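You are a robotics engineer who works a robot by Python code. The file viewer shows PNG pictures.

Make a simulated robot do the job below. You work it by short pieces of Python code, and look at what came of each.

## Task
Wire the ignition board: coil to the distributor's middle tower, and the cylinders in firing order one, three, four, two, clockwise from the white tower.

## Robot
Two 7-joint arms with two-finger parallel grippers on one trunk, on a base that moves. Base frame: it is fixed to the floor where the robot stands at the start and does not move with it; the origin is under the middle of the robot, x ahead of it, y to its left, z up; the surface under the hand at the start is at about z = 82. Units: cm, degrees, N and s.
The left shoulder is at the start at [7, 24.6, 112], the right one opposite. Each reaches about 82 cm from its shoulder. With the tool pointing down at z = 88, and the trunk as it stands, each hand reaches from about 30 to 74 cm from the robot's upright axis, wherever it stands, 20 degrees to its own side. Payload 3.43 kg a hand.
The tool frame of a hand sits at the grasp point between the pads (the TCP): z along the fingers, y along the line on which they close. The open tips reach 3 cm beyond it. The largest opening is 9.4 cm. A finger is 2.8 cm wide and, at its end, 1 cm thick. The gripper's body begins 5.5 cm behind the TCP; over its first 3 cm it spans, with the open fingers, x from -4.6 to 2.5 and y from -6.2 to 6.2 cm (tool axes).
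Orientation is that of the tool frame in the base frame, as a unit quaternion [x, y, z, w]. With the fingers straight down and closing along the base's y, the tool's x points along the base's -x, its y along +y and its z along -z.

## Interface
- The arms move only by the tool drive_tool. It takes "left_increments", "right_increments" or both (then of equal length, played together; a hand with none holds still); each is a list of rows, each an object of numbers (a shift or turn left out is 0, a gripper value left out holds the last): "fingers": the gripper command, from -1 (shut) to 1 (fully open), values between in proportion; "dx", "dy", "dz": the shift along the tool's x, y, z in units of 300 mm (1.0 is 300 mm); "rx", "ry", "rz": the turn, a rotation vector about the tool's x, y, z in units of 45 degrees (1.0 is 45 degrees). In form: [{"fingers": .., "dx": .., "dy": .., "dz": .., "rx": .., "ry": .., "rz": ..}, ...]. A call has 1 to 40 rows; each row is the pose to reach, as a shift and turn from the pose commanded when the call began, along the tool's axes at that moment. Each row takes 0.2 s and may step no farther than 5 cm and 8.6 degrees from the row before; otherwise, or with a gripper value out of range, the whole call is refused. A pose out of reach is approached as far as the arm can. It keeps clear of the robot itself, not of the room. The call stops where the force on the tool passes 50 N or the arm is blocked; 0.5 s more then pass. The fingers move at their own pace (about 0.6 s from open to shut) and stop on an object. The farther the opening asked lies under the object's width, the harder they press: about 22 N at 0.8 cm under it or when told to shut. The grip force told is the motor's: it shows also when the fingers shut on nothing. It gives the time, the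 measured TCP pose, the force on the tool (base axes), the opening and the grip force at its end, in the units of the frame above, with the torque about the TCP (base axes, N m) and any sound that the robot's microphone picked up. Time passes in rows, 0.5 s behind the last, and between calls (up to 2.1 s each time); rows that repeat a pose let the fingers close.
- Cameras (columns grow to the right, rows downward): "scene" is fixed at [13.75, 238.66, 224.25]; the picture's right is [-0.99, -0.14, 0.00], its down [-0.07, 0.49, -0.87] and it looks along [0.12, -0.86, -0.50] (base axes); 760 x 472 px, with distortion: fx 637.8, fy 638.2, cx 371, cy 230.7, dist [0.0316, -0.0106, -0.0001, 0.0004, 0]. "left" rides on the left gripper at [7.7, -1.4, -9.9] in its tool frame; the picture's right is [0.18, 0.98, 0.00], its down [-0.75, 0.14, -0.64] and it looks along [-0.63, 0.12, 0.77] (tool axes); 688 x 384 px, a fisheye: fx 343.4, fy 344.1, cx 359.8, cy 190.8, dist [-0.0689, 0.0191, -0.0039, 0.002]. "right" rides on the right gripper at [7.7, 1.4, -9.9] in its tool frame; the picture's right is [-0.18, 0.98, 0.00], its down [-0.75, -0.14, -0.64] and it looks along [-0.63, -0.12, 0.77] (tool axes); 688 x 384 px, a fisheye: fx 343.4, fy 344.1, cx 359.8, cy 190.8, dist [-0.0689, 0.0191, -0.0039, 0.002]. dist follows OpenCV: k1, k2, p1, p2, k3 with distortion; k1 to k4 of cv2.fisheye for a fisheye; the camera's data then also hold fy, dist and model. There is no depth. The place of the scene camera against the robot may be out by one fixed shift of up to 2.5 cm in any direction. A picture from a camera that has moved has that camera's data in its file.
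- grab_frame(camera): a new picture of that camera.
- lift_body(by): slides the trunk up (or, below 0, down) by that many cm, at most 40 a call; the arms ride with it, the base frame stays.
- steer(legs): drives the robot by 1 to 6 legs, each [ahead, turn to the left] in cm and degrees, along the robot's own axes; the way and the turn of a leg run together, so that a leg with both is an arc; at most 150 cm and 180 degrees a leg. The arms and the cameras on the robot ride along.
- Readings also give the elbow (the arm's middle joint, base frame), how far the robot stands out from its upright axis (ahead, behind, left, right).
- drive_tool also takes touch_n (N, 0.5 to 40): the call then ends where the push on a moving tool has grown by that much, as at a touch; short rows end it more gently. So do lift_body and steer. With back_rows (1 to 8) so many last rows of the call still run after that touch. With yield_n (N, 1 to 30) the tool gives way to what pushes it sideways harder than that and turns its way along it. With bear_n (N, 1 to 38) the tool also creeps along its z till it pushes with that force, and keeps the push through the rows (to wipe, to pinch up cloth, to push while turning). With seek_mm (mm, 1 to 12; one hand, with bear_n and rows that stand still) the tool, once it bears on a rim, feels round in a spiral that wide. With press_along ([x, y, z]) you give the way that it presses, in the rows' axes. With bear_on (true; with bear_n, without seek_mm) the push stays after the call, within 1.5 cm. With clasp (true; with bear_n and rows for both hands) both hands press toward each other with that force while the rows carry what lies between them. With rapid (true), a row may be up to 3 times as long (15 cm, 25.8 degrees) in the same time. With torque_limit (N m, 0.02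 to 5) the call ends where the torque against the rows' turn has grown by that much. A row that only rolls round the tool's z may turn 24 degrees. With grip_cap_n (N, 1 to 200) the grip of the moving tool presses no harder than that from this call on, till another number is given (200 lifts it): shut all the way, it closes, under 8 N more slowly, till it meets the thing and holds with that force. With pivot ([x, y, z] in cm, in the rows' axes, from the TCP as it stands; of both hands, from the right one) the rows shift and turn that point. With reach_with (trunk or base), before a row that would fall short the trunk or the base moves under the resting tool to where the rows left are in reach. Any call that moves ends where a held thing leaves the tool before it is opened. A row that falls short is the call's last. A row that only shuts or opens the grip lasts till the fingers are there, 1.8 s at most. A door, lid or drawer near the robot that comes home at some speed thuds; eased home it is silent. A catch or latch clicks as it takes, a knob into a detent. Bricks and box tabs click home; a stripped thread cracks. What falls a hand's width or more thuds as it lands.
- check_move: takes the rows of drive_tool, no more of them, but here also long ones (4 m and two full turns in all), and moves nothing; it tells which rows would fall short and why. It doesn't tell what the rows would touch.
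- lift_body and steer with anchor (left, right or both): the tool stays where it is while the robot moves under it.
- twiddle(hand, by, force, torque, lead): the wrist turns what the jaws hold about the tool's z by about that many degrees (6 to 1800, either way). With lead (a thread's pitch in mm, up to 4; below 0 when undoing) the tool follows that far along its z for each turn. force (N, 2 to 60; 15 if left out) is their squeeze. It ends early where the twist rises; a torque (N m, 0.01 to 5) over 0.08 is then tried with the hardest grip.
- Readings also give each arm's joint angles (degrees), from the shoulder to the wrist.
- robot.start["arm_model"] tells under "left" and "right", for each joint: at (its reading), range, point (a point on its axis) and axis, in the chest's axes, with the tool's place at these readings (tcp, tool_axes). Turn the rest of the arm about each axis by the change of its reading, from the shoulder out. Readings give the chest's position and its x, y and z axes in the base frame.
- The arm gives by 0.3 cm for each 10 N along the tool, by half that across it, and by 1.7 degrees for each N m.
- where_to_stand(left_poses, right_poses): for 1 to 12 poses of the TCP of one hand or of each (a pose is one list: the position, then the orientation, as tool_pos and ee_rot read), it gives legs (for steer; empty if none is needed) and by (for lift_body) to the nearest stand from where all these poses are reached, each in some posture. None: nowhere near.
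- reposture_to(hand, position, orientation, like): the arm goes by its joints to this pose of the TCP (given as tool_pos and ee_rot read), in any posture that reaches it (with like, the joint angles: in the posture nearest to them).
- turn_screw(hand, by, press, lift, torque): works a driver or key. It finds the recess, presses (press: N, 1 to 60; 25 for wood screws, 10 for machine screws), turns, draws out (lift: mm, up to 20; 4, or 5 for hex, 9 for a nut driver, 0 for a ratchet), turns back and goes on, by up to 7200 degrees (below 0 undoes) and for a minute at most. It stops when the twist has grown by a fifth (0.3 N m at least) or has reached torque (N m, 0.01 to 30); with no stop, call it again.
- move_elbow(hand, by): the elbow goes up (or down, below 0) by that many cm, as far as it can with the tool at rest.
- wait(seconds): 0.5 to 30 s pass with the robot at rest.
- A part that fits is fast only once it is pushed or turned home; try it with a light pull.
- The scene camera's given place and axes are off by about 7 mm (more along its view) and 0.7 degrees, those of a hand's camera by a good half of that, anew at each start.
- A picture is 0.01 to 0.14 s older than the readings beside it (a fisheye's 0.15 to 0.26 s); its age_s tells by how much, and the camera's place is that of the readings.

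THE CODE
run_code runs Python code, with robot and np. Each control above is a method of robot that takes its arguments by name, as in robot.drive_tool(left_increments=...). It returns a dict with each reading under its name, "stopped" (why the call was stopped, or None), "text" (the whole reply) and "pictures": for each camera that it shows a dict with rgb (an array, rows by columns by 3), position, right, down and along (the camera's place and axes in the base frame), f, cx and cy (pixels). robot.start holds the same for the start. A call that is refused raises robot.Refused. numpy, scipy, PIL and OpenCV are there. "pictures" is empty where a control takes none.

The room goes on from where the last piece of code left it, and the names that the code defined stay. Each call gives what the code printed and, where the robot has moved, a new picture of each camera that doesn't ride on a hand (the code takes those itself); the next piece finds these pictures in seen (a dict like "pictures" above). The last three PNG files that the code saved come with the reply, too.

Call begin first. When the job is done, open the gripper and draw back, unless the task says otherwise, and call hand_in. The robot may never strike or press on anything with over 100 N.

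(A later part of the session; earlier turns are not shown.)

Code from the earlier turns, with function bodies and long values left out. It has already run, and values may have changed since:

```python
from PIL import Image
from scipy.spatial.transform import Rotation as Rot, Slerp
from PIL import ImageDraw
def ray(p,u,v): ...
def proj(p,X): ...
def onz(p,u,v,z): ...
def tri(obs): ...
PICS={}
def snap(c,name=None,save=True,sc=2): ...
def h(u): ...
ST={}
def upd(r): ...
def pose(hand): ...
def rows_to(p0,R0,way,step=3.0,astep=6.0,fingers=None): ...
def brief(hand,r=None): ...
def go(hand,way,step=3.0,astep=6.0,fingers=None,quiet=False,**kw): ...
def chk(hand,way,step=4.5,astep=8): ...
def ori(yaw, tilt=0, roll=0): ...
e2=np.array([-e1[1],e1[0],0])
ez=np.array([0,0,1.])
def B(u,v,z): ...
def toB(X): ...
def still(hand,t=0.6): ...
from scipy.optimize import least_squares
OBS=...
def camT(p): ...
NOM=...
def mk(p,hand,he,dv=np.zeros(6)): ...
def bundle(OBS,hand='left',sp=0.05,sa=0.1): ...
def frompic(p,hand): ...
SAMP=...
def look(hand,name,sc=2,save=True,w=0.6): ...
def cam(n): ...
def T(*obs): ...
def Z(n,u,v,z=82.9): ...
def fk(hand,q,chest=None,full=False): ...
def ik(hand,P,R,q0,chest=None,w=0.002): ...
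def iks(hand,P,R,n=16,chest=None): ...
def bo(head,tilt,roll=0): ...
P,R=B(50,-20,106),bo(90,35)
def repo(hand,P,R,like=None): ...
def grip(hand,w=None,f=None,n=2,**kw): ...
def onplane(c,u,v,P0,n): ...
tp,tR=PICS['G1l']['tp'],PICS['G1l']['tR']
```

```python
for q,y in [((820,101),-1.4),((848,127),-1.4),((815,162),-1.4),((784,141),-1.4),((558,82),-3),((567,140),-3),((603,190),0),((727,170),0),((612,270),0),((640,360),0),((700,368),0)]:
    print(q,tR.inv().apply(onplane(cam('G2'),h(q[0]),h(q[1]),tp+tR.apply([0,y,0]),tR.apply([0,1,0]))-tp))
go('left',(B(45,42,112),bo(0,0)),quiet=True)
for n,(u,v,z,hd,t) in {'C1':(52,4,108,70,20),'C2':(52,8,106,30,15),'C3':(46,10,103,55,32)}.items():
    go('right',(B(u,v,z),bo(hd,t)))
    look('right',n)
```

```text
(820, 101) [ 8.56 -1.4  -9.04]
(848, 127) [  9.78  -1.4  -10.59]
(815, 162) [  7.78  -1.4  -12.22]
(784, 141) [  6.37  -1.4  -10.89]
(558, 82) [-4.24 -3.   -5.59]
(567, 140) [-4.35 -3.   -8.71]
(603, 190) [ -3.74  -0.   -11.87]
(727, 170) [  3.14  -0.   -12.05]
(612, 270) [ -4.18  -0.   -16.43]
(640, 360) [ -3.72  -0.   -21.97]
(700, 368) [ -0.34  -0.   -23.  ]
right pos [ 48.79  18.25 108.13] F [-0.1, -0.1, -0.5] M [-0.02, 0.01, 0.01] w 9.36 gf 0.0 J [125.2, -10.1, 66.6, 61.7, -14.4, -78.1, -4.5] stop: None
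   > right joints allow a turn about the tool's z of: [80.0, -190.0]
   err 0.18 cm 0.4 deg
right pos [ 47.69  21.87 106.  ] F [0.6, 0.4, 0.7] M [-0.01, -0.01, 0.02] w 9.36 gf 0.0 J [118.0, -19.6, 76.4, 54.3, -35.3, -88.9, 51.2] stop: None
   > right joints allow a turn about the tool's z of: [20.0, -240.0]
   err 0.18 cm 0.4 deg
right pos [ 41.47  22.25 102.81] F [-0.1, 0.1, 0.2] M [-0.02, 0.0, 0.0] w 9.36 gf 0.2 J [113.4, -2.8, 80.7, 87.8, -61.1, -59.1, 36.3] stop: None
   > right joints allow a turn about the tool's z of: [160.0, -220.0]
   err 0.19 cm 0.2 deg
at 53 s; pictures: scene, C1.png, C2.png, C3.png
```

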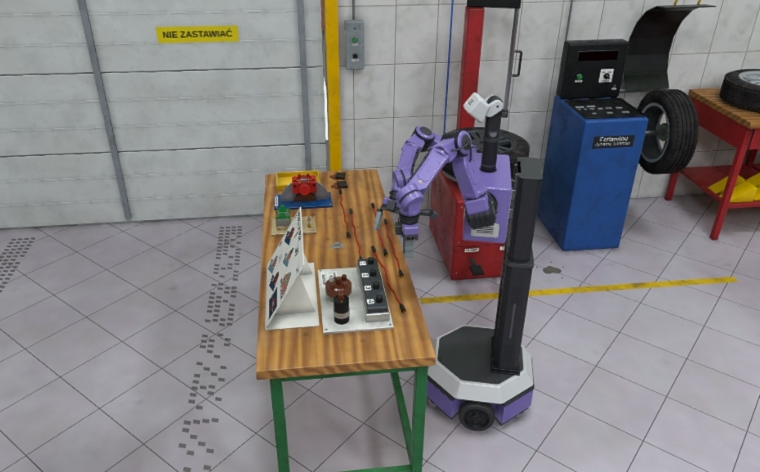

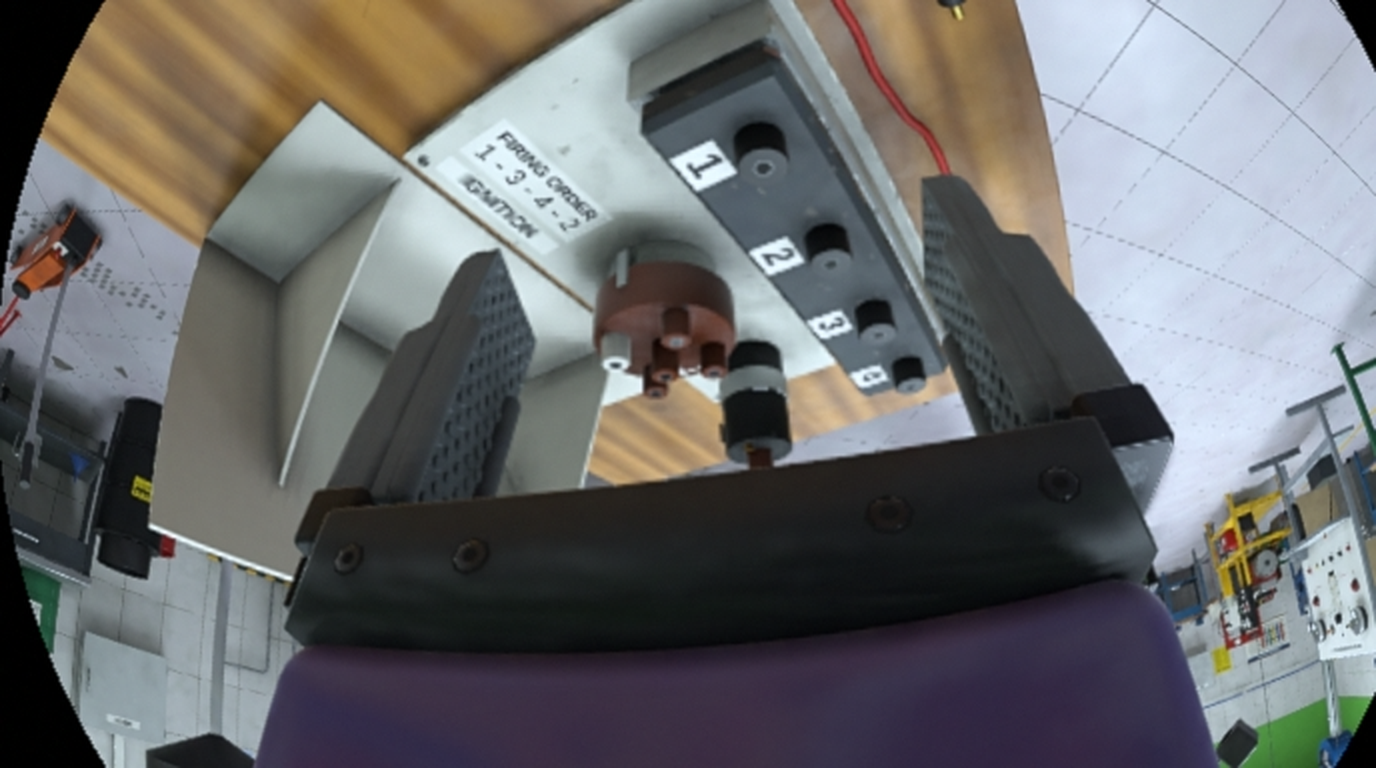

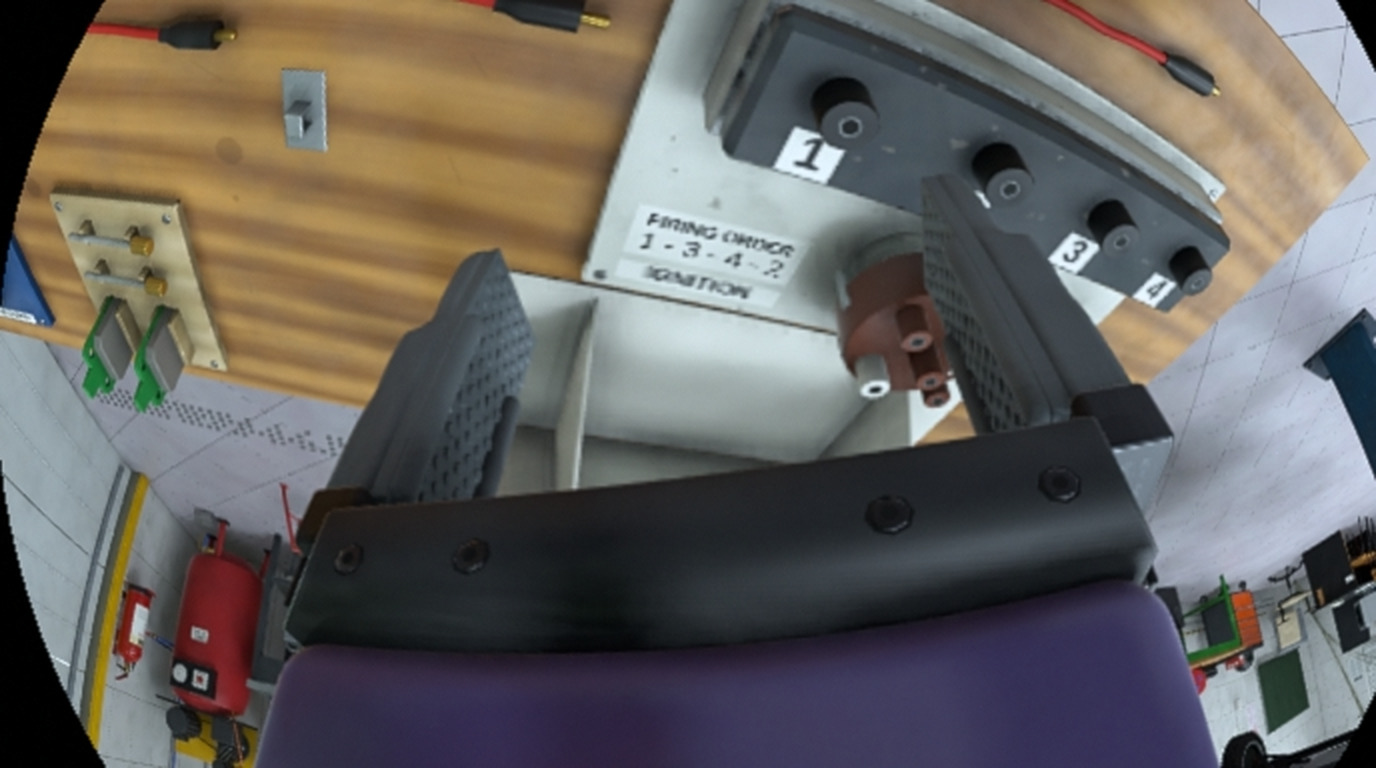

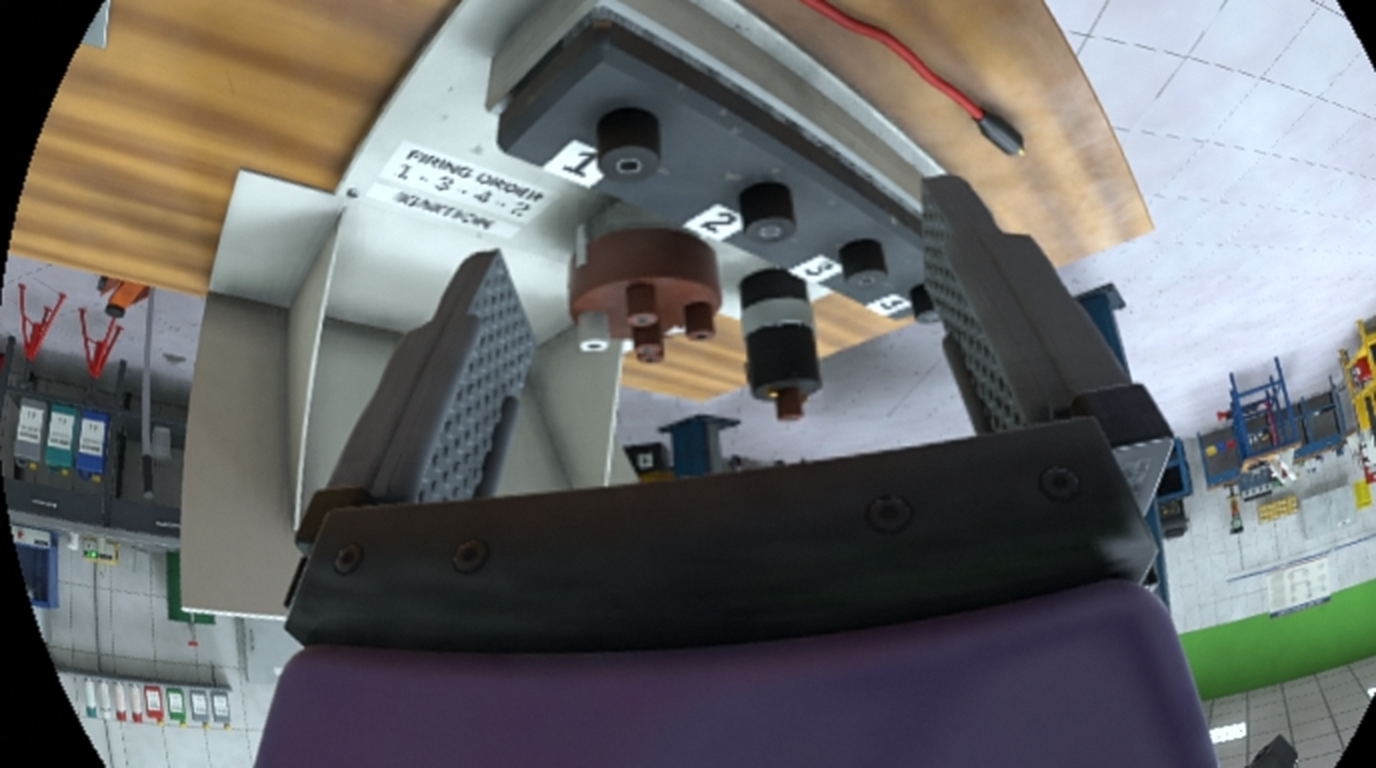

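```python
add={'W':{'C1':(616,365),'C2':(876,388),'C3':(594,346),'G1':(477,137),'G1l':None},
'M':{'C1':(665,377),'C2':(931,382)},'D3':{'C1':(677,342),'C2':(917,342),'C3':(641,320),'G1':(535,121)},'D4':{'C1':(714,372),'C3':(701,335),'G1l':(932,427)},'D2':{'C1':(656,392),'C2':(937,401)},
'P1':{'C1':(764,168),'C2':(850,126),'C3':(629,165),'G1l':(703,196),'R1':(1343,241)},'P2':{'C2':(1010,188),'C3':(770,231),'G1l':(889,232),'B1':(1184,490)},'P3':{'C2':(1122,241),'G1l':(1042,269),'B1':(1286,498)},'P4':{'G1l':(1157,302)},'C':{'G1l':(1082,512)},
'scr':{'C1':(424,161),'C2':(600,274),'C3':(353,193),'G1l':(567,392)},'sg':{'C1':(149,526),'C3':(182,610),'G1':(150,439),'G2':(83,153)},'sb':{'C1':(321,100),'C3':(240,169),'G1l':(466,393)},'sg2':{'G2':(401,108)},'g1':{'C3':(773,394),'G1l':(1052,490),'G1':(569,184)}}
for k,d in add.items():
    for v,q in d.items():
        if q and v!='R1': OBS[k][v]=q
OBS['dp']={'A1':(369,63),'A3':(481,57),'B1':(708,385),'G1l':(525,149),'C2':(610,23)}
OBS['cp']={'A4':(1030,143),'G1l':(1146,99),'C3':(1023,153)}
for hd in ['left','right']:
    print(hd,len(SAMP[hd]),np.mean([s[0] for s in SAMP[hd]],0),np.degrees((Rot.from_matrix([s[1] for s in SAMP[hd]]).mean()*NOM[hd][1].inv()).as_rotvec()))
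def bundle2(OBS,sp=0.03,sa=0.07):
    names=list(OBS);views=sorted({v for o in OBS.values() for v in o})
    X0=[tri([(PICS[v],h(a),h(b)) for v,(a,b) in OBS[n].items()])[0] for n in names]
    N=12+3*len(names)
    def f(x):
        he={'left':x[:6],'right':x[6:12]};X=x[12:N].reshape(-1,3);dv=x[N:].reshape(-1,6)
        cams={v:mk(PICS[v],PICS[v]['hand'],he[PICS[v]['hand']],dv[i]) for i,v in enumerate(views)}
        r=[]
        for i,n in enumerate(names):
            for v,(a,b) in OBS[n].items(): r+=list((proj(cams[v],X[i])-[h(a),h(b)])/0.35)
        for k in he: r+=list(he[k][:3]/0.3)+list(he[k][3:]/0.4)
        r+=list((dv[:,:3]/sp).ravel())+list((dv[:,3:]/sa).ravel())
        return np.array(r)
    s=least_squares(f,np.r_[np.zeros(12),np.ravel(X0),np.zeros(6*len(views))],loss='soft_l1',f_scale=2)
    sd=np.sqrt(np.diag(np.linalg.inv(s.jac.T@s.jac)));x=s.x;nob=sum(len(o) for o in OBS.values())*2
    print('rms px',np.sqrt(np.mean(s.fun[:nob]**2))*0.35,'\nhe',x[:12],'\nsd',sd[:12])
    X=x[12:N].reshape(-1,3)
    for i,n in enumerate(names): print(n,toB(X[i]),sd[12+3*i:15+3*i])
    print(np.abs(x[N:].reshape(-1,6)).max(0))
    return {'left':x[:6],'right':x[6:12]},dict(zip(names,X))
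HE,PT=bundle2(OBS)
for q in [(755,253),(812,247),(762,318),(817,311),(773,411),(835,403)]:
    print(q,tR.inv().apply(onplane(cam('G1'),h(q[0]),h(q[1]),tp+tR.apply([0,-1.8,0]),tR.apply([0,1,0]))-tp))
def drawtool(n,pts,fn,sc=3):
    p=PICS[n];c=cam(n);im=Image.fromarray(p['rgb']).resize((688*sc,384*sc),Image.LANCZOS);d=ImageDraw.Draw(im)
    for X in pts:
        u,v=(proj(c,p['tp']+p['tR'].apply(X))+0.5)*sc-0.5;d.ellipse([u-3,v-3,u+3,v+3],outline='cyan')
    im.save(fn)
drawtool('A1',[[x,y,3] for x in(-1.4,1.4) for y in (-5.7,-4.69,4.69,5.7)],'t.png',2)
```

```text
left 9 [ 7.75 -1.51 -9.98] [-0.01 -0.02 -0.  ]
right 5 [ 7.79  1.48 -9.85] [ 0.16  0.02 -0.04]
rms px 0.2554273415482488 
he [ 0.33 -0.15 -0.5  -0.14  0.16 -0.05 -0.22  0.1  -0.56 -0.19 -0.18 -0.12] 
sd [0.05 0.05 0.09 0.07 0.09 0.08 0.07 0.07 0.08 0.09 0.09 0.08]
W [70.22 25.44 91.37] [0.04 0.04 0.09]
M [67.85 27.85 91.99] [0.04 0.04 0.09]
D3 [65.44 25.44 91.4 ] [0.04 0.04 0.08]
D4 [65.46 30.26 91.31] [0.04 0.04 0.09]
D2 [70.29 30.23 91.3 ] [0.04 0.04 0.09]
C [67.85 41.8  94.73] [0.05 0.06 0.11]
P1 [54.14 15.17 91.53] [0.04 0.03 0.08]
P2 [54.16 23.64 91.53] [0.03 0.03 0.08]
P3 [54.15 32.12 91.59] [0.04 0.04 0.09]
P4 [54.16 40.64 91.5 ] [0.04 0.05 0.1 ]
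scr [73.63  8.95 83.3 ] [0.06 0.05 0.1 ]
sg [ 80.29   1.08 108.38] [0.06 0.05 0.08]
sg2 [ 80.36  42.96 108.44] [0.11 0.12 0.11]
sb [76.07  1.06 82.19] [0.07 0.05 0.11]
sb2 [76.13 42.91 82.08] [0.08 0.09 0.16]
g1 [67.92 39.89 93.02] [0.04 0.05 0.1 ]
dp [56.53  5.31 82.92] [0.05 0.04 0.12]
cp [44.54 40.28 83.13] [0.06 0.09 0.13]
[0.06 0.02 0.04 0.08 0.06 0.11]
(755, 253) [-1.21 -1.8   3.25]
(812, 247) [ 1.48 -1.8   3.14]
(762, 318) [-1.36 -1.8   0.19]
(817, 311) [ 1.24 -1.8   0.13]
(773, 411) [-1.5  -1.8  -4.21]
(835, 403) [ 1.46 -1.8  -4.25]
at 53 s; pictures: t.png
```

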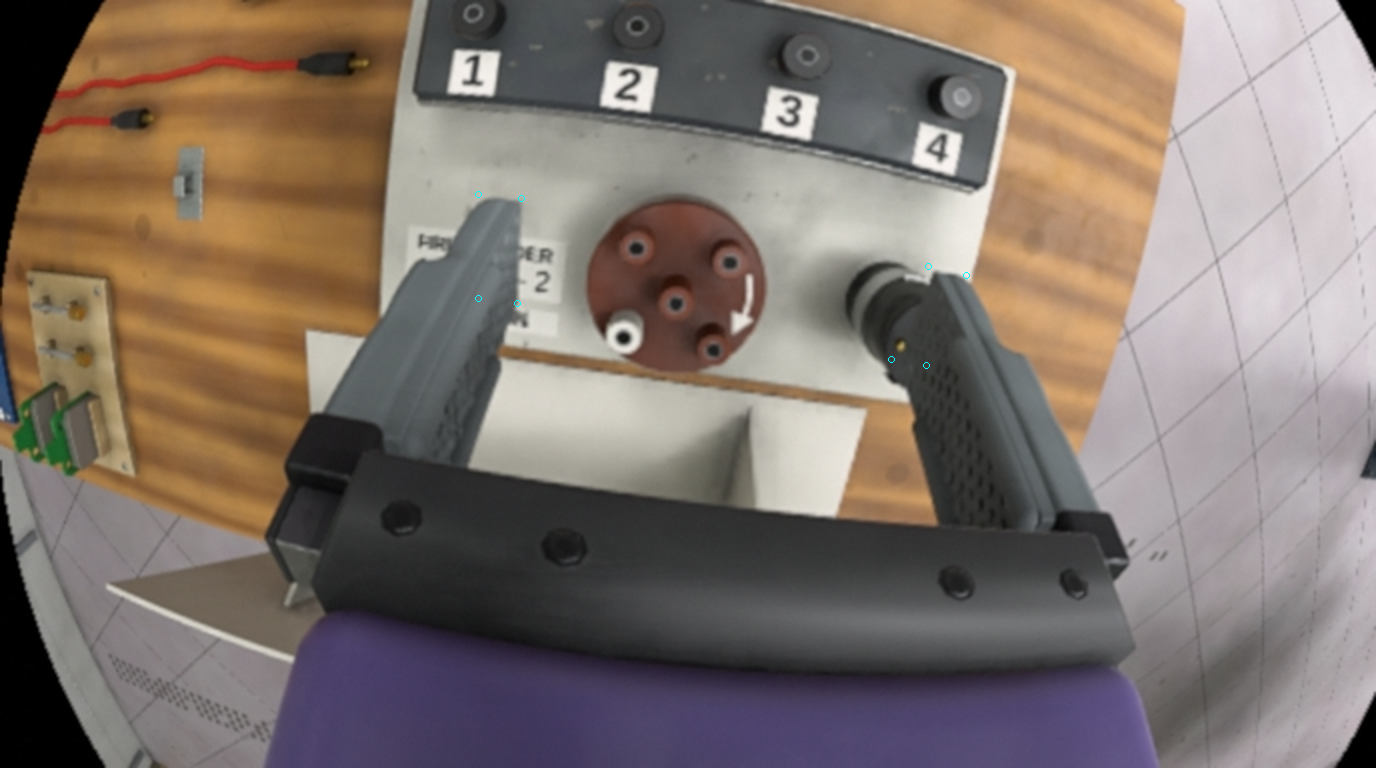

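```python
def pose(hand):
    return frompic(robot.grab_frame(camera=hand)['pictures'][hand],hand)
def pick_pose(E,a,th=45,g=2.1,hz=0.68):
    a=np.array(a,float);a[2]=0;a/=np.linalg.norm(a);s,c=np.sin(np.radians(th)),np.cos(np.radians(th))
    z=a*c-ez*s;x=a*s+ez*c;R=Rot.from_matrix(np.array([x,np.cross(z,x),z]).T)
    Gt=np.array([-1.35,0,3.05])+hz*np.array([c,0,-s])
    return E-g*a-R.apply(Gt),R
go('right',[(B(44,-5,110),bo(70,30)),(B(36,-36,112),bo(70,20))],quiet=True)
print(T(('B1',567,364),('G1l',431,142),('A3',392,54),('C2',496,4)))
P,R=pick_pose(B(56.53,3.9,82.85),e2)
print(toB(P))
chk('left',[(B(50,15,108),bo(-45,-15)),(P+[0,0,12],R),(P+[0,0,4],R),(P,R)])
```

```text
(array([56.48, -0.47, 83.15]), [array([0.4, 1.5]), array([0. , 0.6]), array([ 0.6, -0.4]), array([-0.9, -1.4])])
[56.53  0.6  85.28]
17 every row is in reach
at 57 s; pictures: scene
```

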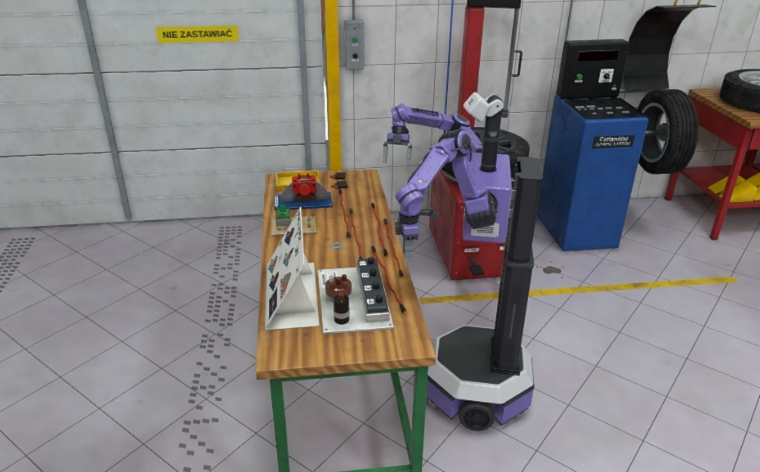

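```python
go('left',[(B(50,15,108),bo(-45,-15)),(P+[0,0,12],R),(P+[0,0,4],R)],fingers=4/4.7-1)
look('left','H1')
def crop(n,box,fn,sc=6,marks=None,gam=1.0,grid=True):
    # box in 1x pixels; ticks give 1x pixel coordinates
    p=PICS[n];x0,y0,x1,y1=[int(b) for b in box];a=p['rgb']
    if gam!=1: a=(255*(a/255.)**gam).astype(np.uint8)
    im=Image.fromarray(a).crop((x0,y0,x1,y1)).resize(((x1-x0)*sc,(y1-y0)*sc),Image.BICUBIC);d=ImageDraw.Draw(im)
    if grid:
        for x in range((x0//10+1)*10,x1,10): X=(x-x0+.5)*sc;d.line([X,0,X,8],fill='yellow');d.text((X-8,9),str(x),fill='yellow')
        for y in range((y0//10+1)*10,y1,10): Y=(y-y0+.5)*sc;d.line([0,Y,8,Y],fill='yellow');d.text((10,Y-5),str(y),fill='yellow')
    for X in (marks or []):
        u,v=(proj(cam(n),X)-[x0,y0]+.5)*sc;d.ellipse([u-1.5,v-1.5,u+1.5,v+1.5],fill='cyan')
    if fn: im.save(fn)
    return im
crop('H1',(290,60,440,230),'c.png',gam=0.7)
```

```text
left pos [54.36 16.41 89.53] F [-0.4, 0.8, 0.2] M [0.01, -0.03, 0.03] w 4.04 gf 0.1 J [115.1, -12.4, 21.0, 64.7, -12.5, -107.2, 2.4] stop: None
   > left joints allow a turn about the tool's z of: [220.0, -50.0]
   err 0.48 cm 0.6 deg
at 62 s; pictures: scene, H1.png, c.png
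```

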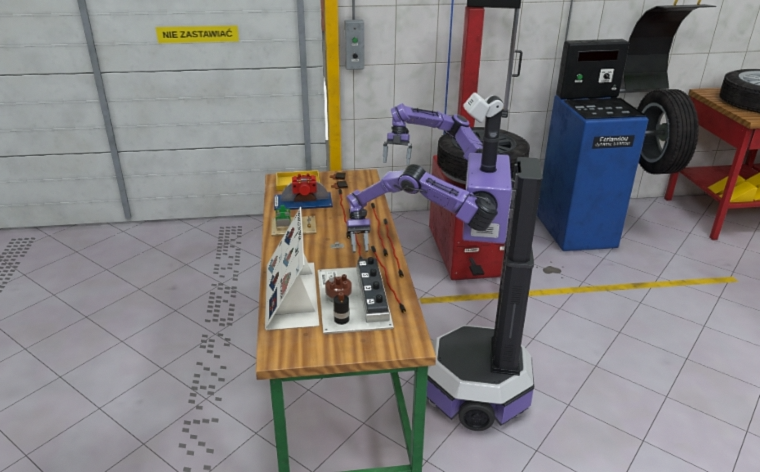

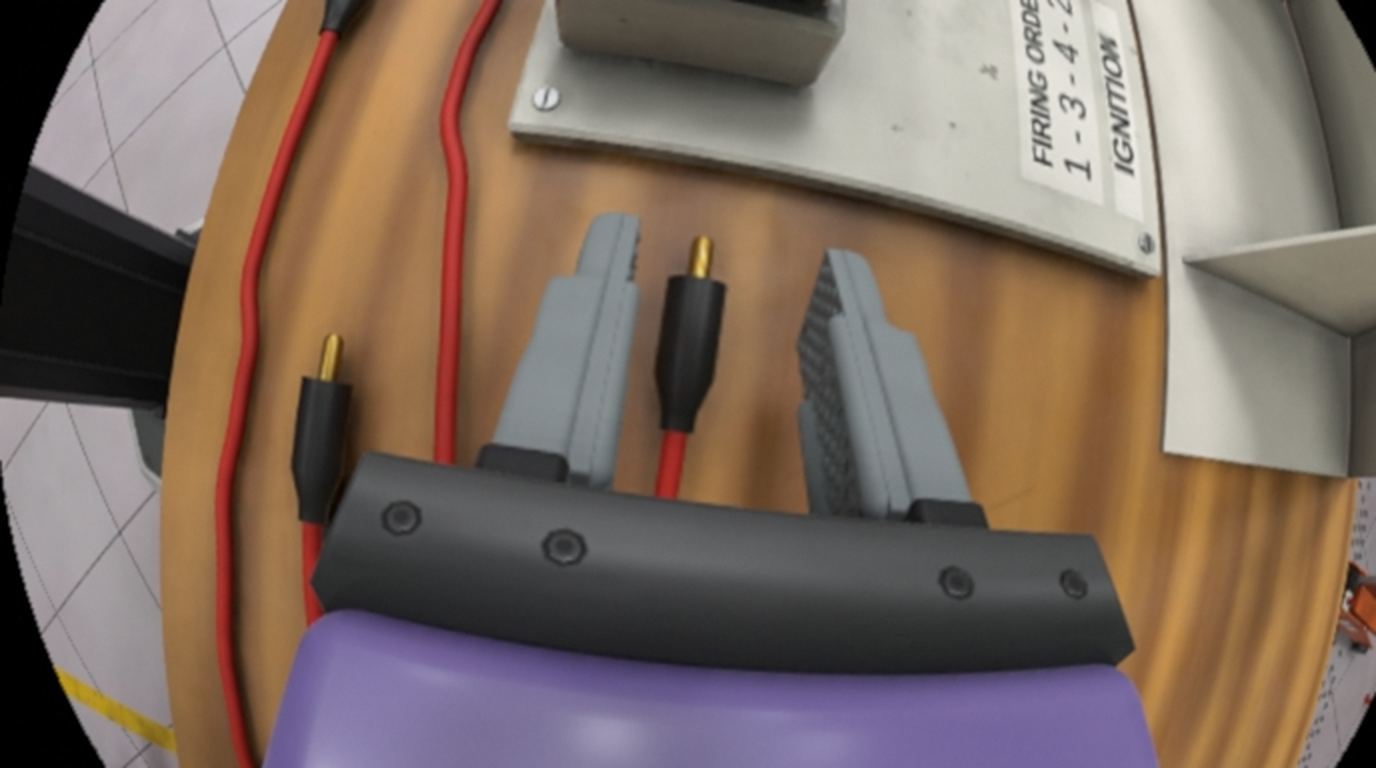

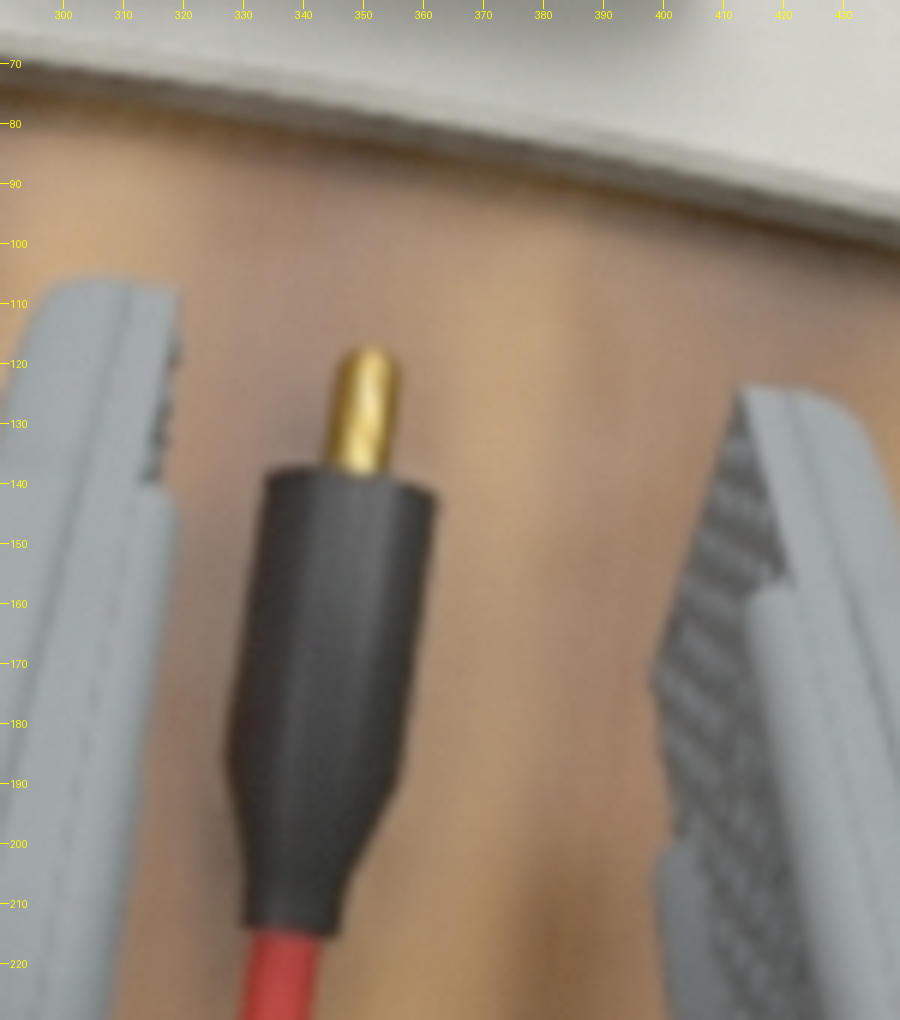

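```python
def Z1(n,u,v,z=82.85): return toB(onz(cam(n),u,v,z))
for nm,q in [('tip',(351.5,117.3)),('pinL',(344.6,130)),('pinR',(355.2,131.5)),('endL',(333.5,138.3)),('endR',(362.5,142.3)),('cylL',(327,186)),('cylR',(356,190)),('nL',(330.5,205)),('nR',(347.5,207)),('tL',(330,214)),('tR',(346,215.5)),('cL',(330.3,225)),('cR',(341.8,226.5))]:
    print(nm,Z1('H1',*q))
print(T(('H1',703.5,235),('B1',708,385),('G1l',525,149),('C2',610,23)))
print('cam',toB(cam('H1')['position']),'tcp',toB(pose('left')[0]))
print('b+',Z('H1',335,333),Z('H1',311,521))
print('board corner',Z('H1',510,130,83.2),Z('H1',1160,275,83.2))
```

```text
tip [56.66  5.43 82.85]
pinL [56.36  4.57 82.85]
pinR [57.01  4.58 82.85]
endL [55.79  3.96 82.85]
endR [57.53  4.   82.85]
cylL [55.82  1.1  82.85]
cylR [57.53  1.12 82.85]
nL [56.18  0.05 82.85]
nR [57.17  0.07 82.85]
tL [56.22 -0.47 82.85]
tR [57.15 -0.43 82.85]
cL [56.32 -1.09 82.85]
cR [56.99 -1.09 82.85]
(array([56.55,  5.35, 82.93]), [array([-1.8,  0.6]), array([0. , 0.9]), array([0.6, 0.8]), array([-0.3, -0.6])])
cam [ 55.14  -0.86 102.6 ] tcp [56.82  0.8  89.59]
b+ [45.68  0.86 82.9 ] [45.64 -5.03 82.9 ]
board corner [50.13  7.89 83.2 ] [74.8   7.93 83.2 ]
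at 62 s; pictures: none, as the robot has not moved
```

```python
def fine(hand,P,R,n=2,tol=0.06,**kw):
    for i in range(n):
        p,r=pose(hand)
        if np.linalg.norm(p-P)<tol and np.degrees((r.inv()*R).magnitude())<0.3: break
        rr=go(hand,(P,R),step=1.0,astep=3,quiet=True,**kw)
        if rr['stopped']: break
    p,r=pose(hand);print('fine: off',toB(p-P),'deg %.2f'%np.degrees((r.inv()*R).magnitude()),'F',ST[hand+'_ft_force'])
P,R=pick_pose(B(56.65,3.98,82.87),e2,hz=0.72)
fine('left',P+[0,0,1.2],R)
go('left',(P,R),step=0.2,touch_n=3)
print(toB(pose('left')[0]-P))
look('left','H2')
```

```text
fine: off [ 0.18 -0.08  0.02] deg 0.47 F [0.9, -0.4, 0.0]
left pos [54.23 16.33 85.18] F [-0.1, 0.1, 0.3] M [0.03, -0.01, -0.03] w 4.04 gf 0.0 J [108.8, -12.9, 20.6, 61.6, -15.9, -104.7, 2.8] stop: None
   > left joints allow a turn about the tool's z of: [220.0, -60.0]
   err 0.19 cm 0.3 deg
[-0.18  0.04  0.03]
at 67 s; pictures: scene, H2.png
```

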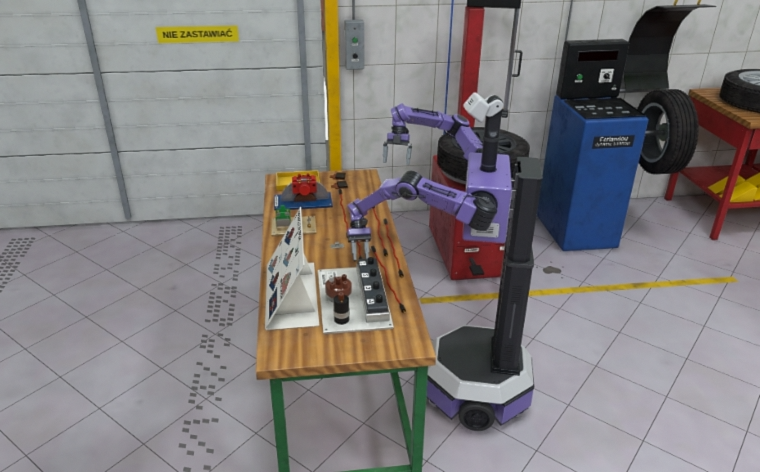

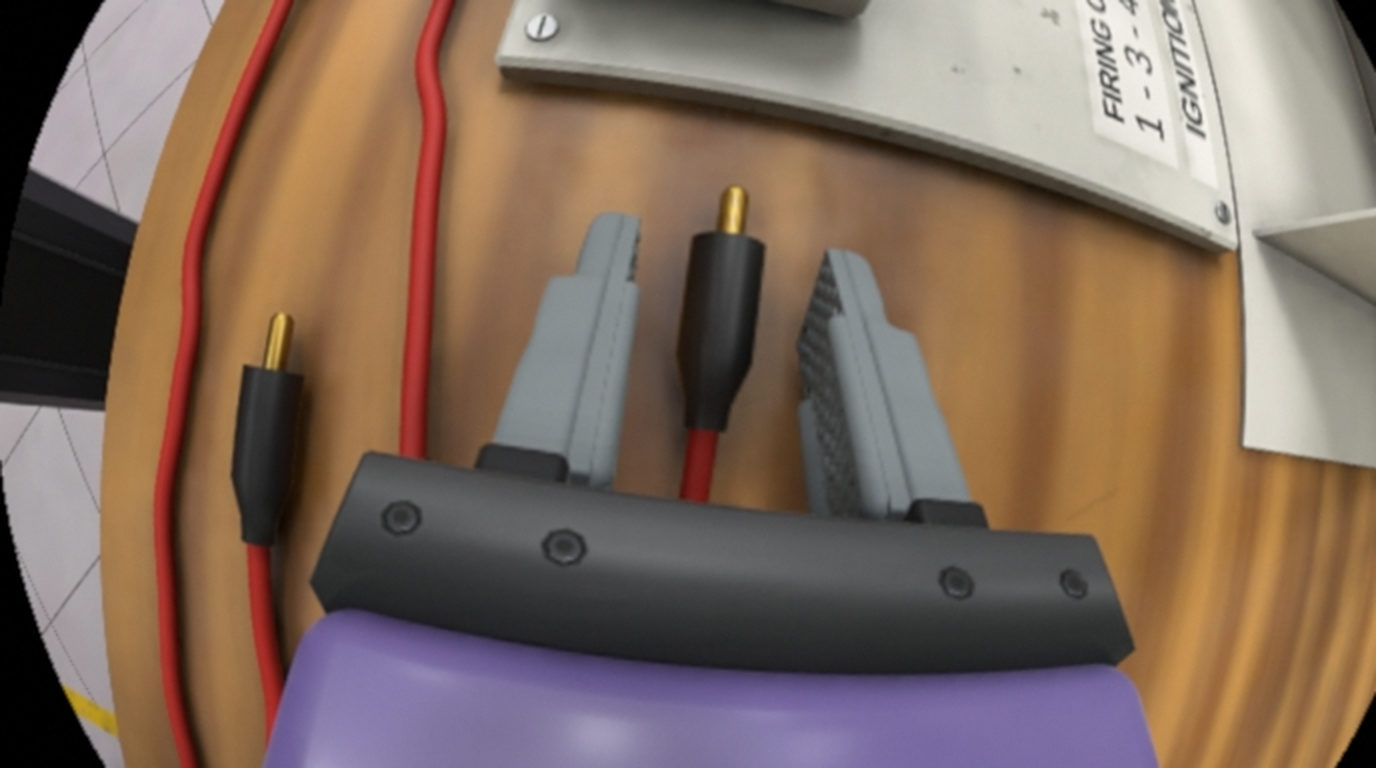

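```python
print(toB(PICS['H2']['tp']-P),toB(PICS['H2']['tp_r']-P))
p,r=pose('left')
rr=go('left',(p-[0,0,0.5],r),step=0.04,touch_n=2.5)
print(toB(pose('left')[0]-P))
still('left');print(toB(pose('left')[0]-P),ST['left_ft_force'])
```

```text
[-0.18  0.03  0.01] [-0.18  0.03  0.01]
left pos [54.14 16.45 85.11] F [0.1, -0.3, 1.5] M [0.03, 0.03, -0.02] w 4.04 gf 0.1 J [108.6, -12.8, 20.6, 61.5, -15.9, -104.6, 2.7] stop: stopped in row 6 (left hand): the force on the tool changed by as much as was asked; the commanded pose now lies on the row's line, as far along as the tool got
   > left joints allow a turn about the tool's z of: [220.0, -60.0]
   > stopped in row 6 (left hand): the force on the tool changed by as much as was asked; the commanded pose now lies on the row's line, as far along as the tool got
   err 0.49 cm 0.2 deg
[-0.15  0.1  -0.01]
[-0.15  0.15 -0.01] [0.0, -1.6, -0.4]
at 69 s; pictures: scene
```

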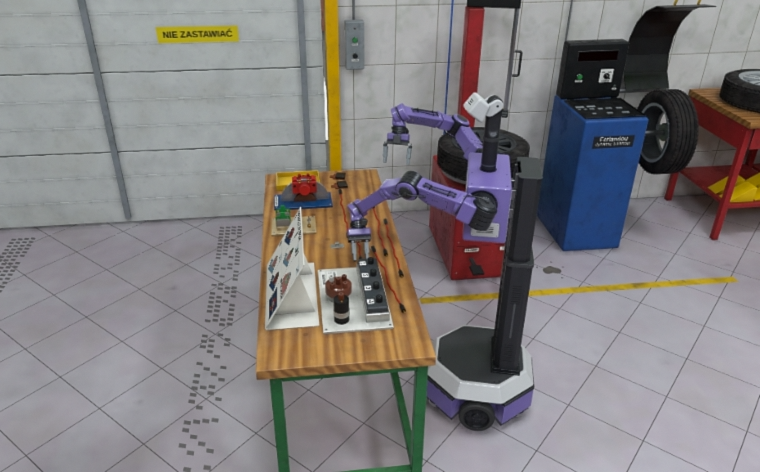

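```python
p,r=pose('left')
go('left',(p+[0,0,0.07],r),quiet=True)
grip('left',f=-1,n=3)
look('left','H3')
p,r=pose('left')
go('left',(p+[0,0,4],r),step=0.8)
look('left','H4')
```

```text
left pos [54.21 16.41 85.17] F [0.6, 0.5, -0.1] M [-0.04, 0.01, -0.02] w 1.66 gf 21.6 J [108.7, -12.7, 20.5, 61.5, -15.6, -104.7, 2.8] stop: None
   > left joints allow a turn about the tool's z of: [220.0, -60.0]
left pos [54.2  16.35 89.23] F [1.1, 0.3, 0.3] M [0.0, 0.0, 0.03] w 1.66 gf 22.3 J [114.6, -12.3, 21.3, 64.6, -12.6, -107.3, 2.5] stop: None
   > left joints allow a turn about the tool's z of: [220.0, -50.0]
   err 0.14 cm 0.1 deg
at 73 s; pictures: scene, H3.png, H4.png
```

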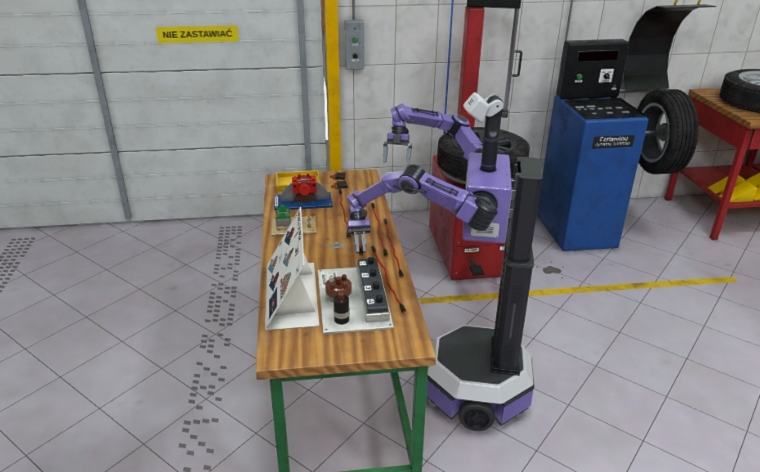

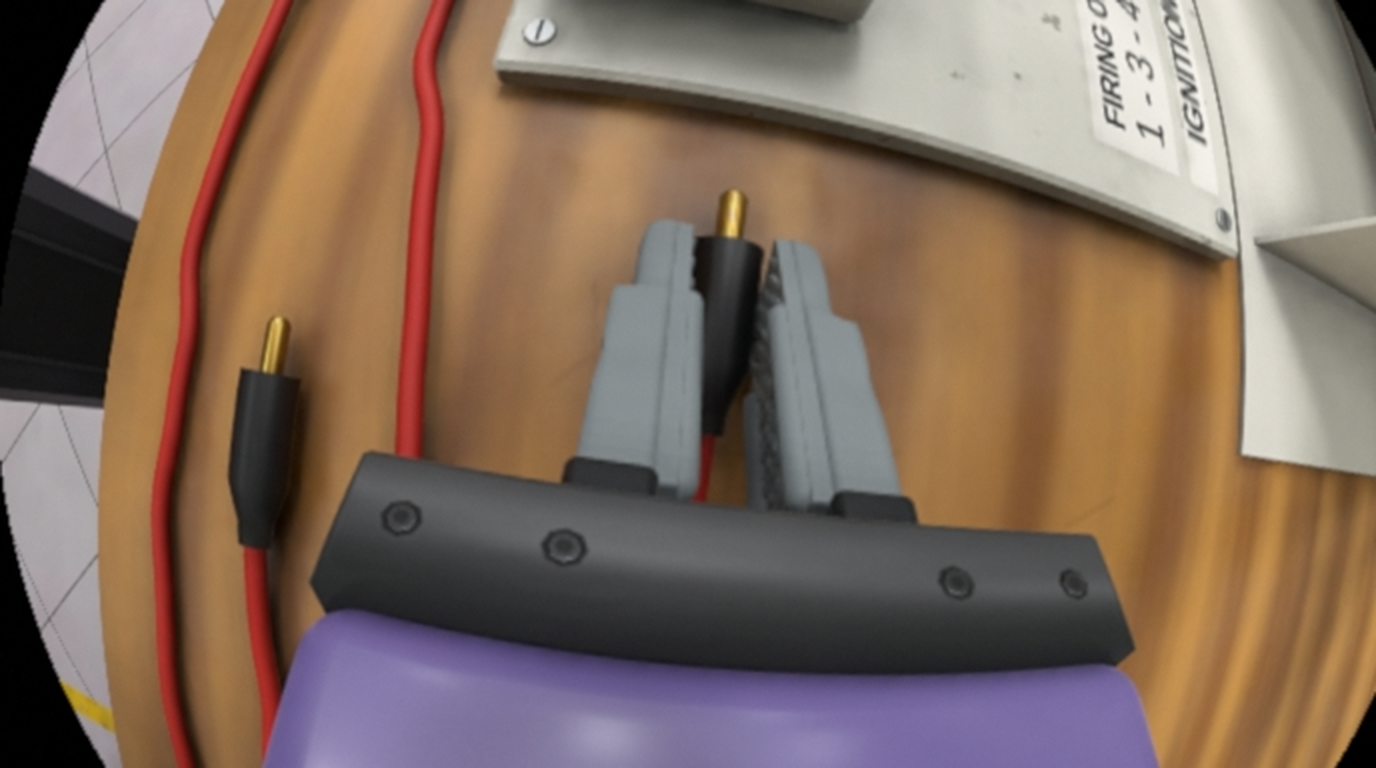

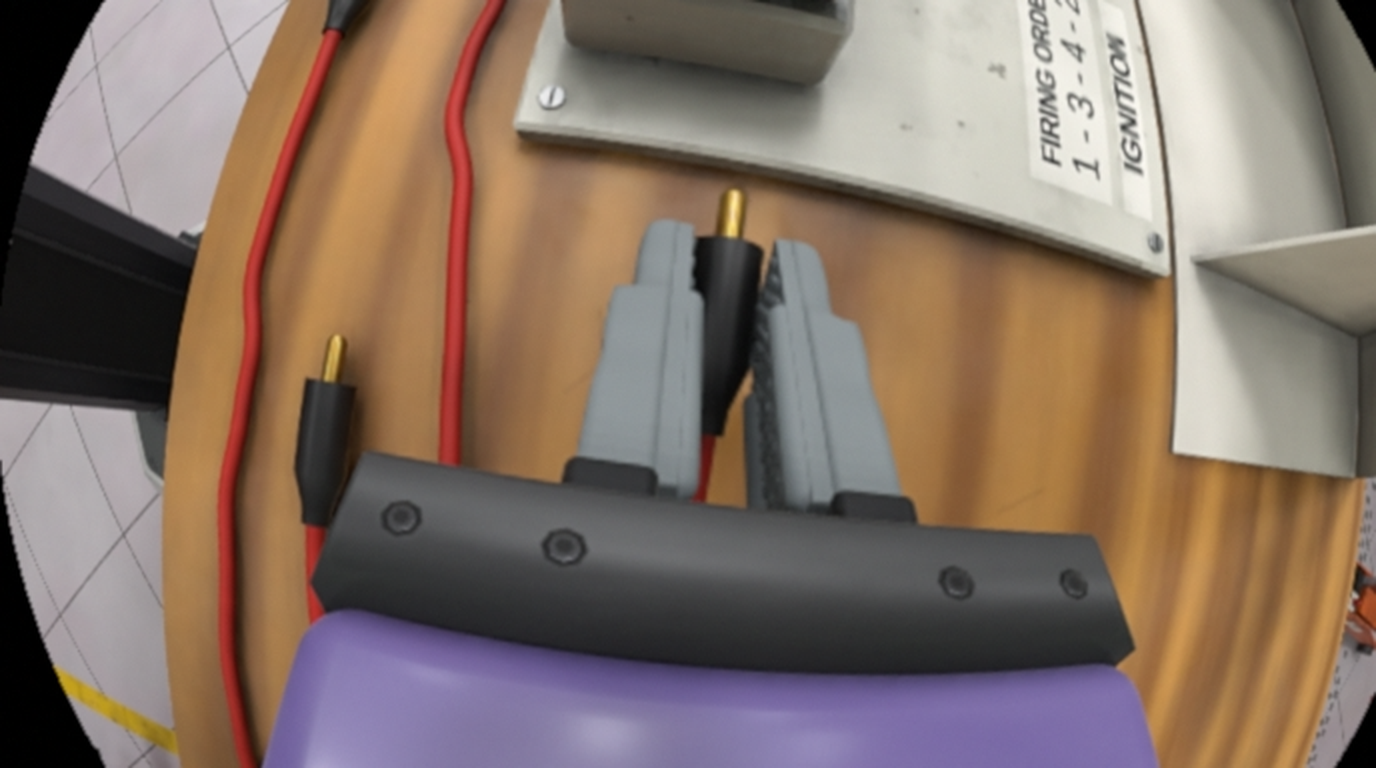

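```python
def tool(n,X): return PICS[n]['tR'].inv().apply(X-PICS[n]['tp'])
tipT=tool('H3',onz(cam('H3'),h(734),h(190),82.92));topT=tool('H3',onz(cam('H3'),h(711),h(434),82.92))
print(tipT,topT,np.linalg.norm(tipT-topT))
aT=(tipT-topT)/np.linalg.norm(tipT-topT);print(aT,np.degrees(np.arctan2(aT[0],aT[2])))
p,r=pose('left')
way=[(B(56,2,98),bo(-90,-45)),(B(54,4,104),bo(-45,0)),(B(54,4,104),bo(0,45))]
chk('left',way)
def simpath(hand,way,q=None,step=4,astep=8,p0=None,R0=None,show=True):
    if p0 is None: p0,R0=pose(hand)
    q=np.array(ST[hand+'_joint angles']) if q is None else q
    pa,Ra=p0,R0
    for pb,Rb in way:
        n=int(max(1,np.ceil(np.linalg.norm(pb-pa)/step),np.ceil(np.degrees((Ra.inv()*Rb).magnitude())/astep)))
        rv=(Ra.inv()*Rb).as_rotvec();me=0;mj=0
        for i in range(1,n+1):
            q2,e=ik(hand,pa+(pb-pa)*i/n,Ra*Rot.from_rotvec(rv*i/n),q);me=max(me,e);mj=max(mj,np.abs(q2-q).max());q=q2
        if show: print(toB(pb),q.round(0),'maxerr %.2f maxstep %.0f'%(me,mj),'elbow',toB(fk(hand,q,full=True)[2][3]).round(0))
        pa,Ra=pb,Rb
    return q
simpath('left',way+[(B(65.5,27.8,100),bo(0,45)),(B(65.5,27.8,94.5),bo(0,45))])
```

```text
[1.52 0.06 4.85] [-2.6   0.28  0.72] 5.8309050760214225
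[ 0.71 -0.04  0.71] 44.96592019707291
18 every row is in reach
[56.  2. 98.] [ 128.   -9.   24.   72.   -8. -113.    2.] maxerr 0.00 maxstep 5 elbow [ 35.   9. 127.]
[ 54.   4. 104.] [153.  15.  21.  98.  -4. -74.  17.] maxerr 0.00 maxstep 6 elbow [ 30.  24. 136.]
[ 54.   4. 104.] [168.   6.  20. 128. -81. -36. 119.] maxerr 0.00 maxstep 25 elbow [ 22.  21. 140.]
[ 65.5  27.8 100. ] [ 164.   30.  -14.  114. -111.  -14.   96.] maxerr 0.00 maxstep 7 elbow [ 27.  34. 135.]
[65.5 27.8 94.5] [ 158.   44.   -9.  114. -124.  -25.  105.] maxerr 0.00 maxstep 8 elbow [ 29.  39. 130.]
at 73 s; pictures: scene
```

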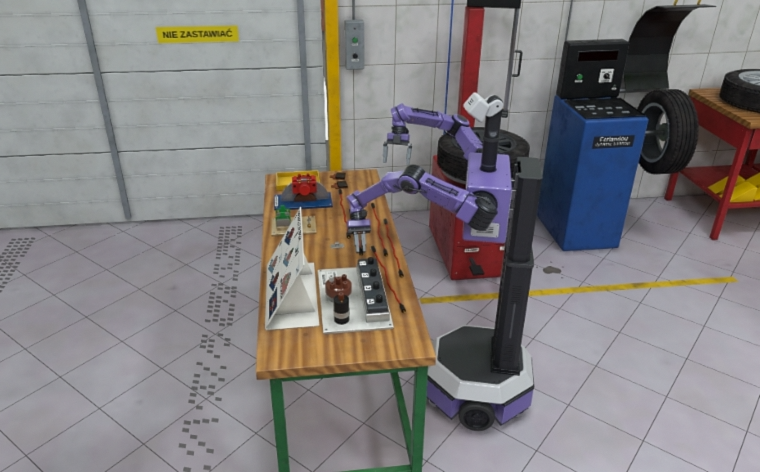

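```python
for hd in (-30,-45):
    way=[(B(56,2,96),bo(-90,-45)),(B(56,6,102),bo(-60,0)),(B(56,12,102),bo(hd,45))]
    simpath('left',way+[(B(65.5,29,100),bo(hd,45)),(B(65.5,29,94.5),bo(hd,45))]);print()
for hd in (30,):
    way=[(B(56,2,96),bo(-90,-45)),(B(56,6,102),bo(0,0)),(B(56,12,102),bo(hd,45))]
    simpath('left',way+[(B(65.5,27,100),bo(hd,45)),(B(65.5,27,94.5),bo(hd,45))]);print()
```

```text
[56.  2. 96.] [ 125.  -10.   23.   72.   -9. -111.    2.] maxerr 0.00 maxstep 6 elbow [ 36.   9. 126.]
[ 56.   6. 102.] [148.  21.  24.  96. -13. -75.   4.] maxerr 0.00 maxstep 5 elbow [ 32.  26. 134.]
[ 56.  12. 102.] [168.  67.  13. 132. -95. -46.  62.] maxerr 0.00 maxstep 33 elbow [ 26.  46. 123.]
[ 65.5  29.  100. ] [168.  99.  20. 105. -78. -64.  15.] maxerr 0.00 maxstep 15 elbow [ 23.  49. 108.]
[65.5 29.  94.5] [167. 102.  14. 105. -84. -57.  12.] maxerr 0.00 maxstep 4 elbow [ 23.  49. 106.]

[56.  2. 96.] [ 125.  -10.   23.   72.   -9. -111.    2.] maxerr 0.00 maxstep 6 elbow [ 36.   9. 126.]
[ 56.   6. 102.] [148.  21.  24.  96. -13. -75.   4.] maxerr 0.00 maxstep 5 elbow [ 32.  26. 134.]
[ 56.  12. 102.] [168.  76.  14. 128. -79. -46.  29.] maxerr 0.00 maxstep 23 elbow [ 25.  47. 119.]
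[ 65.5  29.  100. ] [168.  92.  16.  98. -56. -62. -11.] maxerr 0.00 maxstep 11 elbow [ 24.  49. 111.]
[65.5 29.  94.5] [164.  91.  10.  97. -56. -51. -19.] maxerr 0.00 maxstep 6 elbow [ 24.  49. 111.]

[56.  2. 96.] [ 125.  -10.   23.   72.   -9. -111.    2.] maxerr 0.00 maxstep 6 elbow [ 36.   9. 126.]
[ 56.   6. 102.] [153.   4.   9.  96.   9. -68.  45.] maxerr 0.00 maxstep 5 elbow [ 29.  19. 136.]
[ 56.  12. 102.] [167. -21.   5. 123. -44. -29. 112.] maxerr 0.00 maxstep 26 elbow [ 19.   9. 138.]
[ 65.5  27.  100. ] [149.  -8. -21. 111. -62. -11. 102.] maxerr 0.00 maxstep 6 elbow [ 29.  14. 135.]
[65.5 27.  94.5] [ 143.   -1.  -17.  111. -100.  -17.  141.] maxerr 0.01 maxstep 38 elbow [ 32.  17. 134.]
at 73 s; pictures: none, as the robot has not moved
```

```python
way=[(B(56.5,2,96),bo(-90,-45)),(B(58,7,101),bo(-60,0)),(B(60,12,101),bo(-25,45))]
chk('left',way+[(B(65.5,29,100),bo(-25,45)),(B(65.5,29,94.5),bo(-25,45))])
go('left',way,step=2,astep=4.5)
look('left','H5')
def scene(fn='s.png',box=(280,190,450,350),sc=6):
    p=robot.grab_frame(camera='scene')['pictures']['scene']
    Image.fromarray(p['rgb']).crop(box).resize(((box[2]-box[0])*sc,(box[3]-box[1])*sc),Image.LANCZOS).save(fn)
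scene()
look('right','H5r',w=0)
```

```text
23 every row is in reach
left pos [ 54.22  28.35 101.05] F [-0.8, -0.5, 0.2] M [0.06, 0.02, -0.01] w 1.67 gf 22.2 J [164.5, 14.0, -5.1, 124.6, -42.8, 6.7, 18.3] stop: None
   > left joints allow a turn about the tool's z of: [180.0, -310.0]
   err 0.29 cm 0.4 deg
at 82 s; pictures: scene, H5.png, s.png, H5r.png
```

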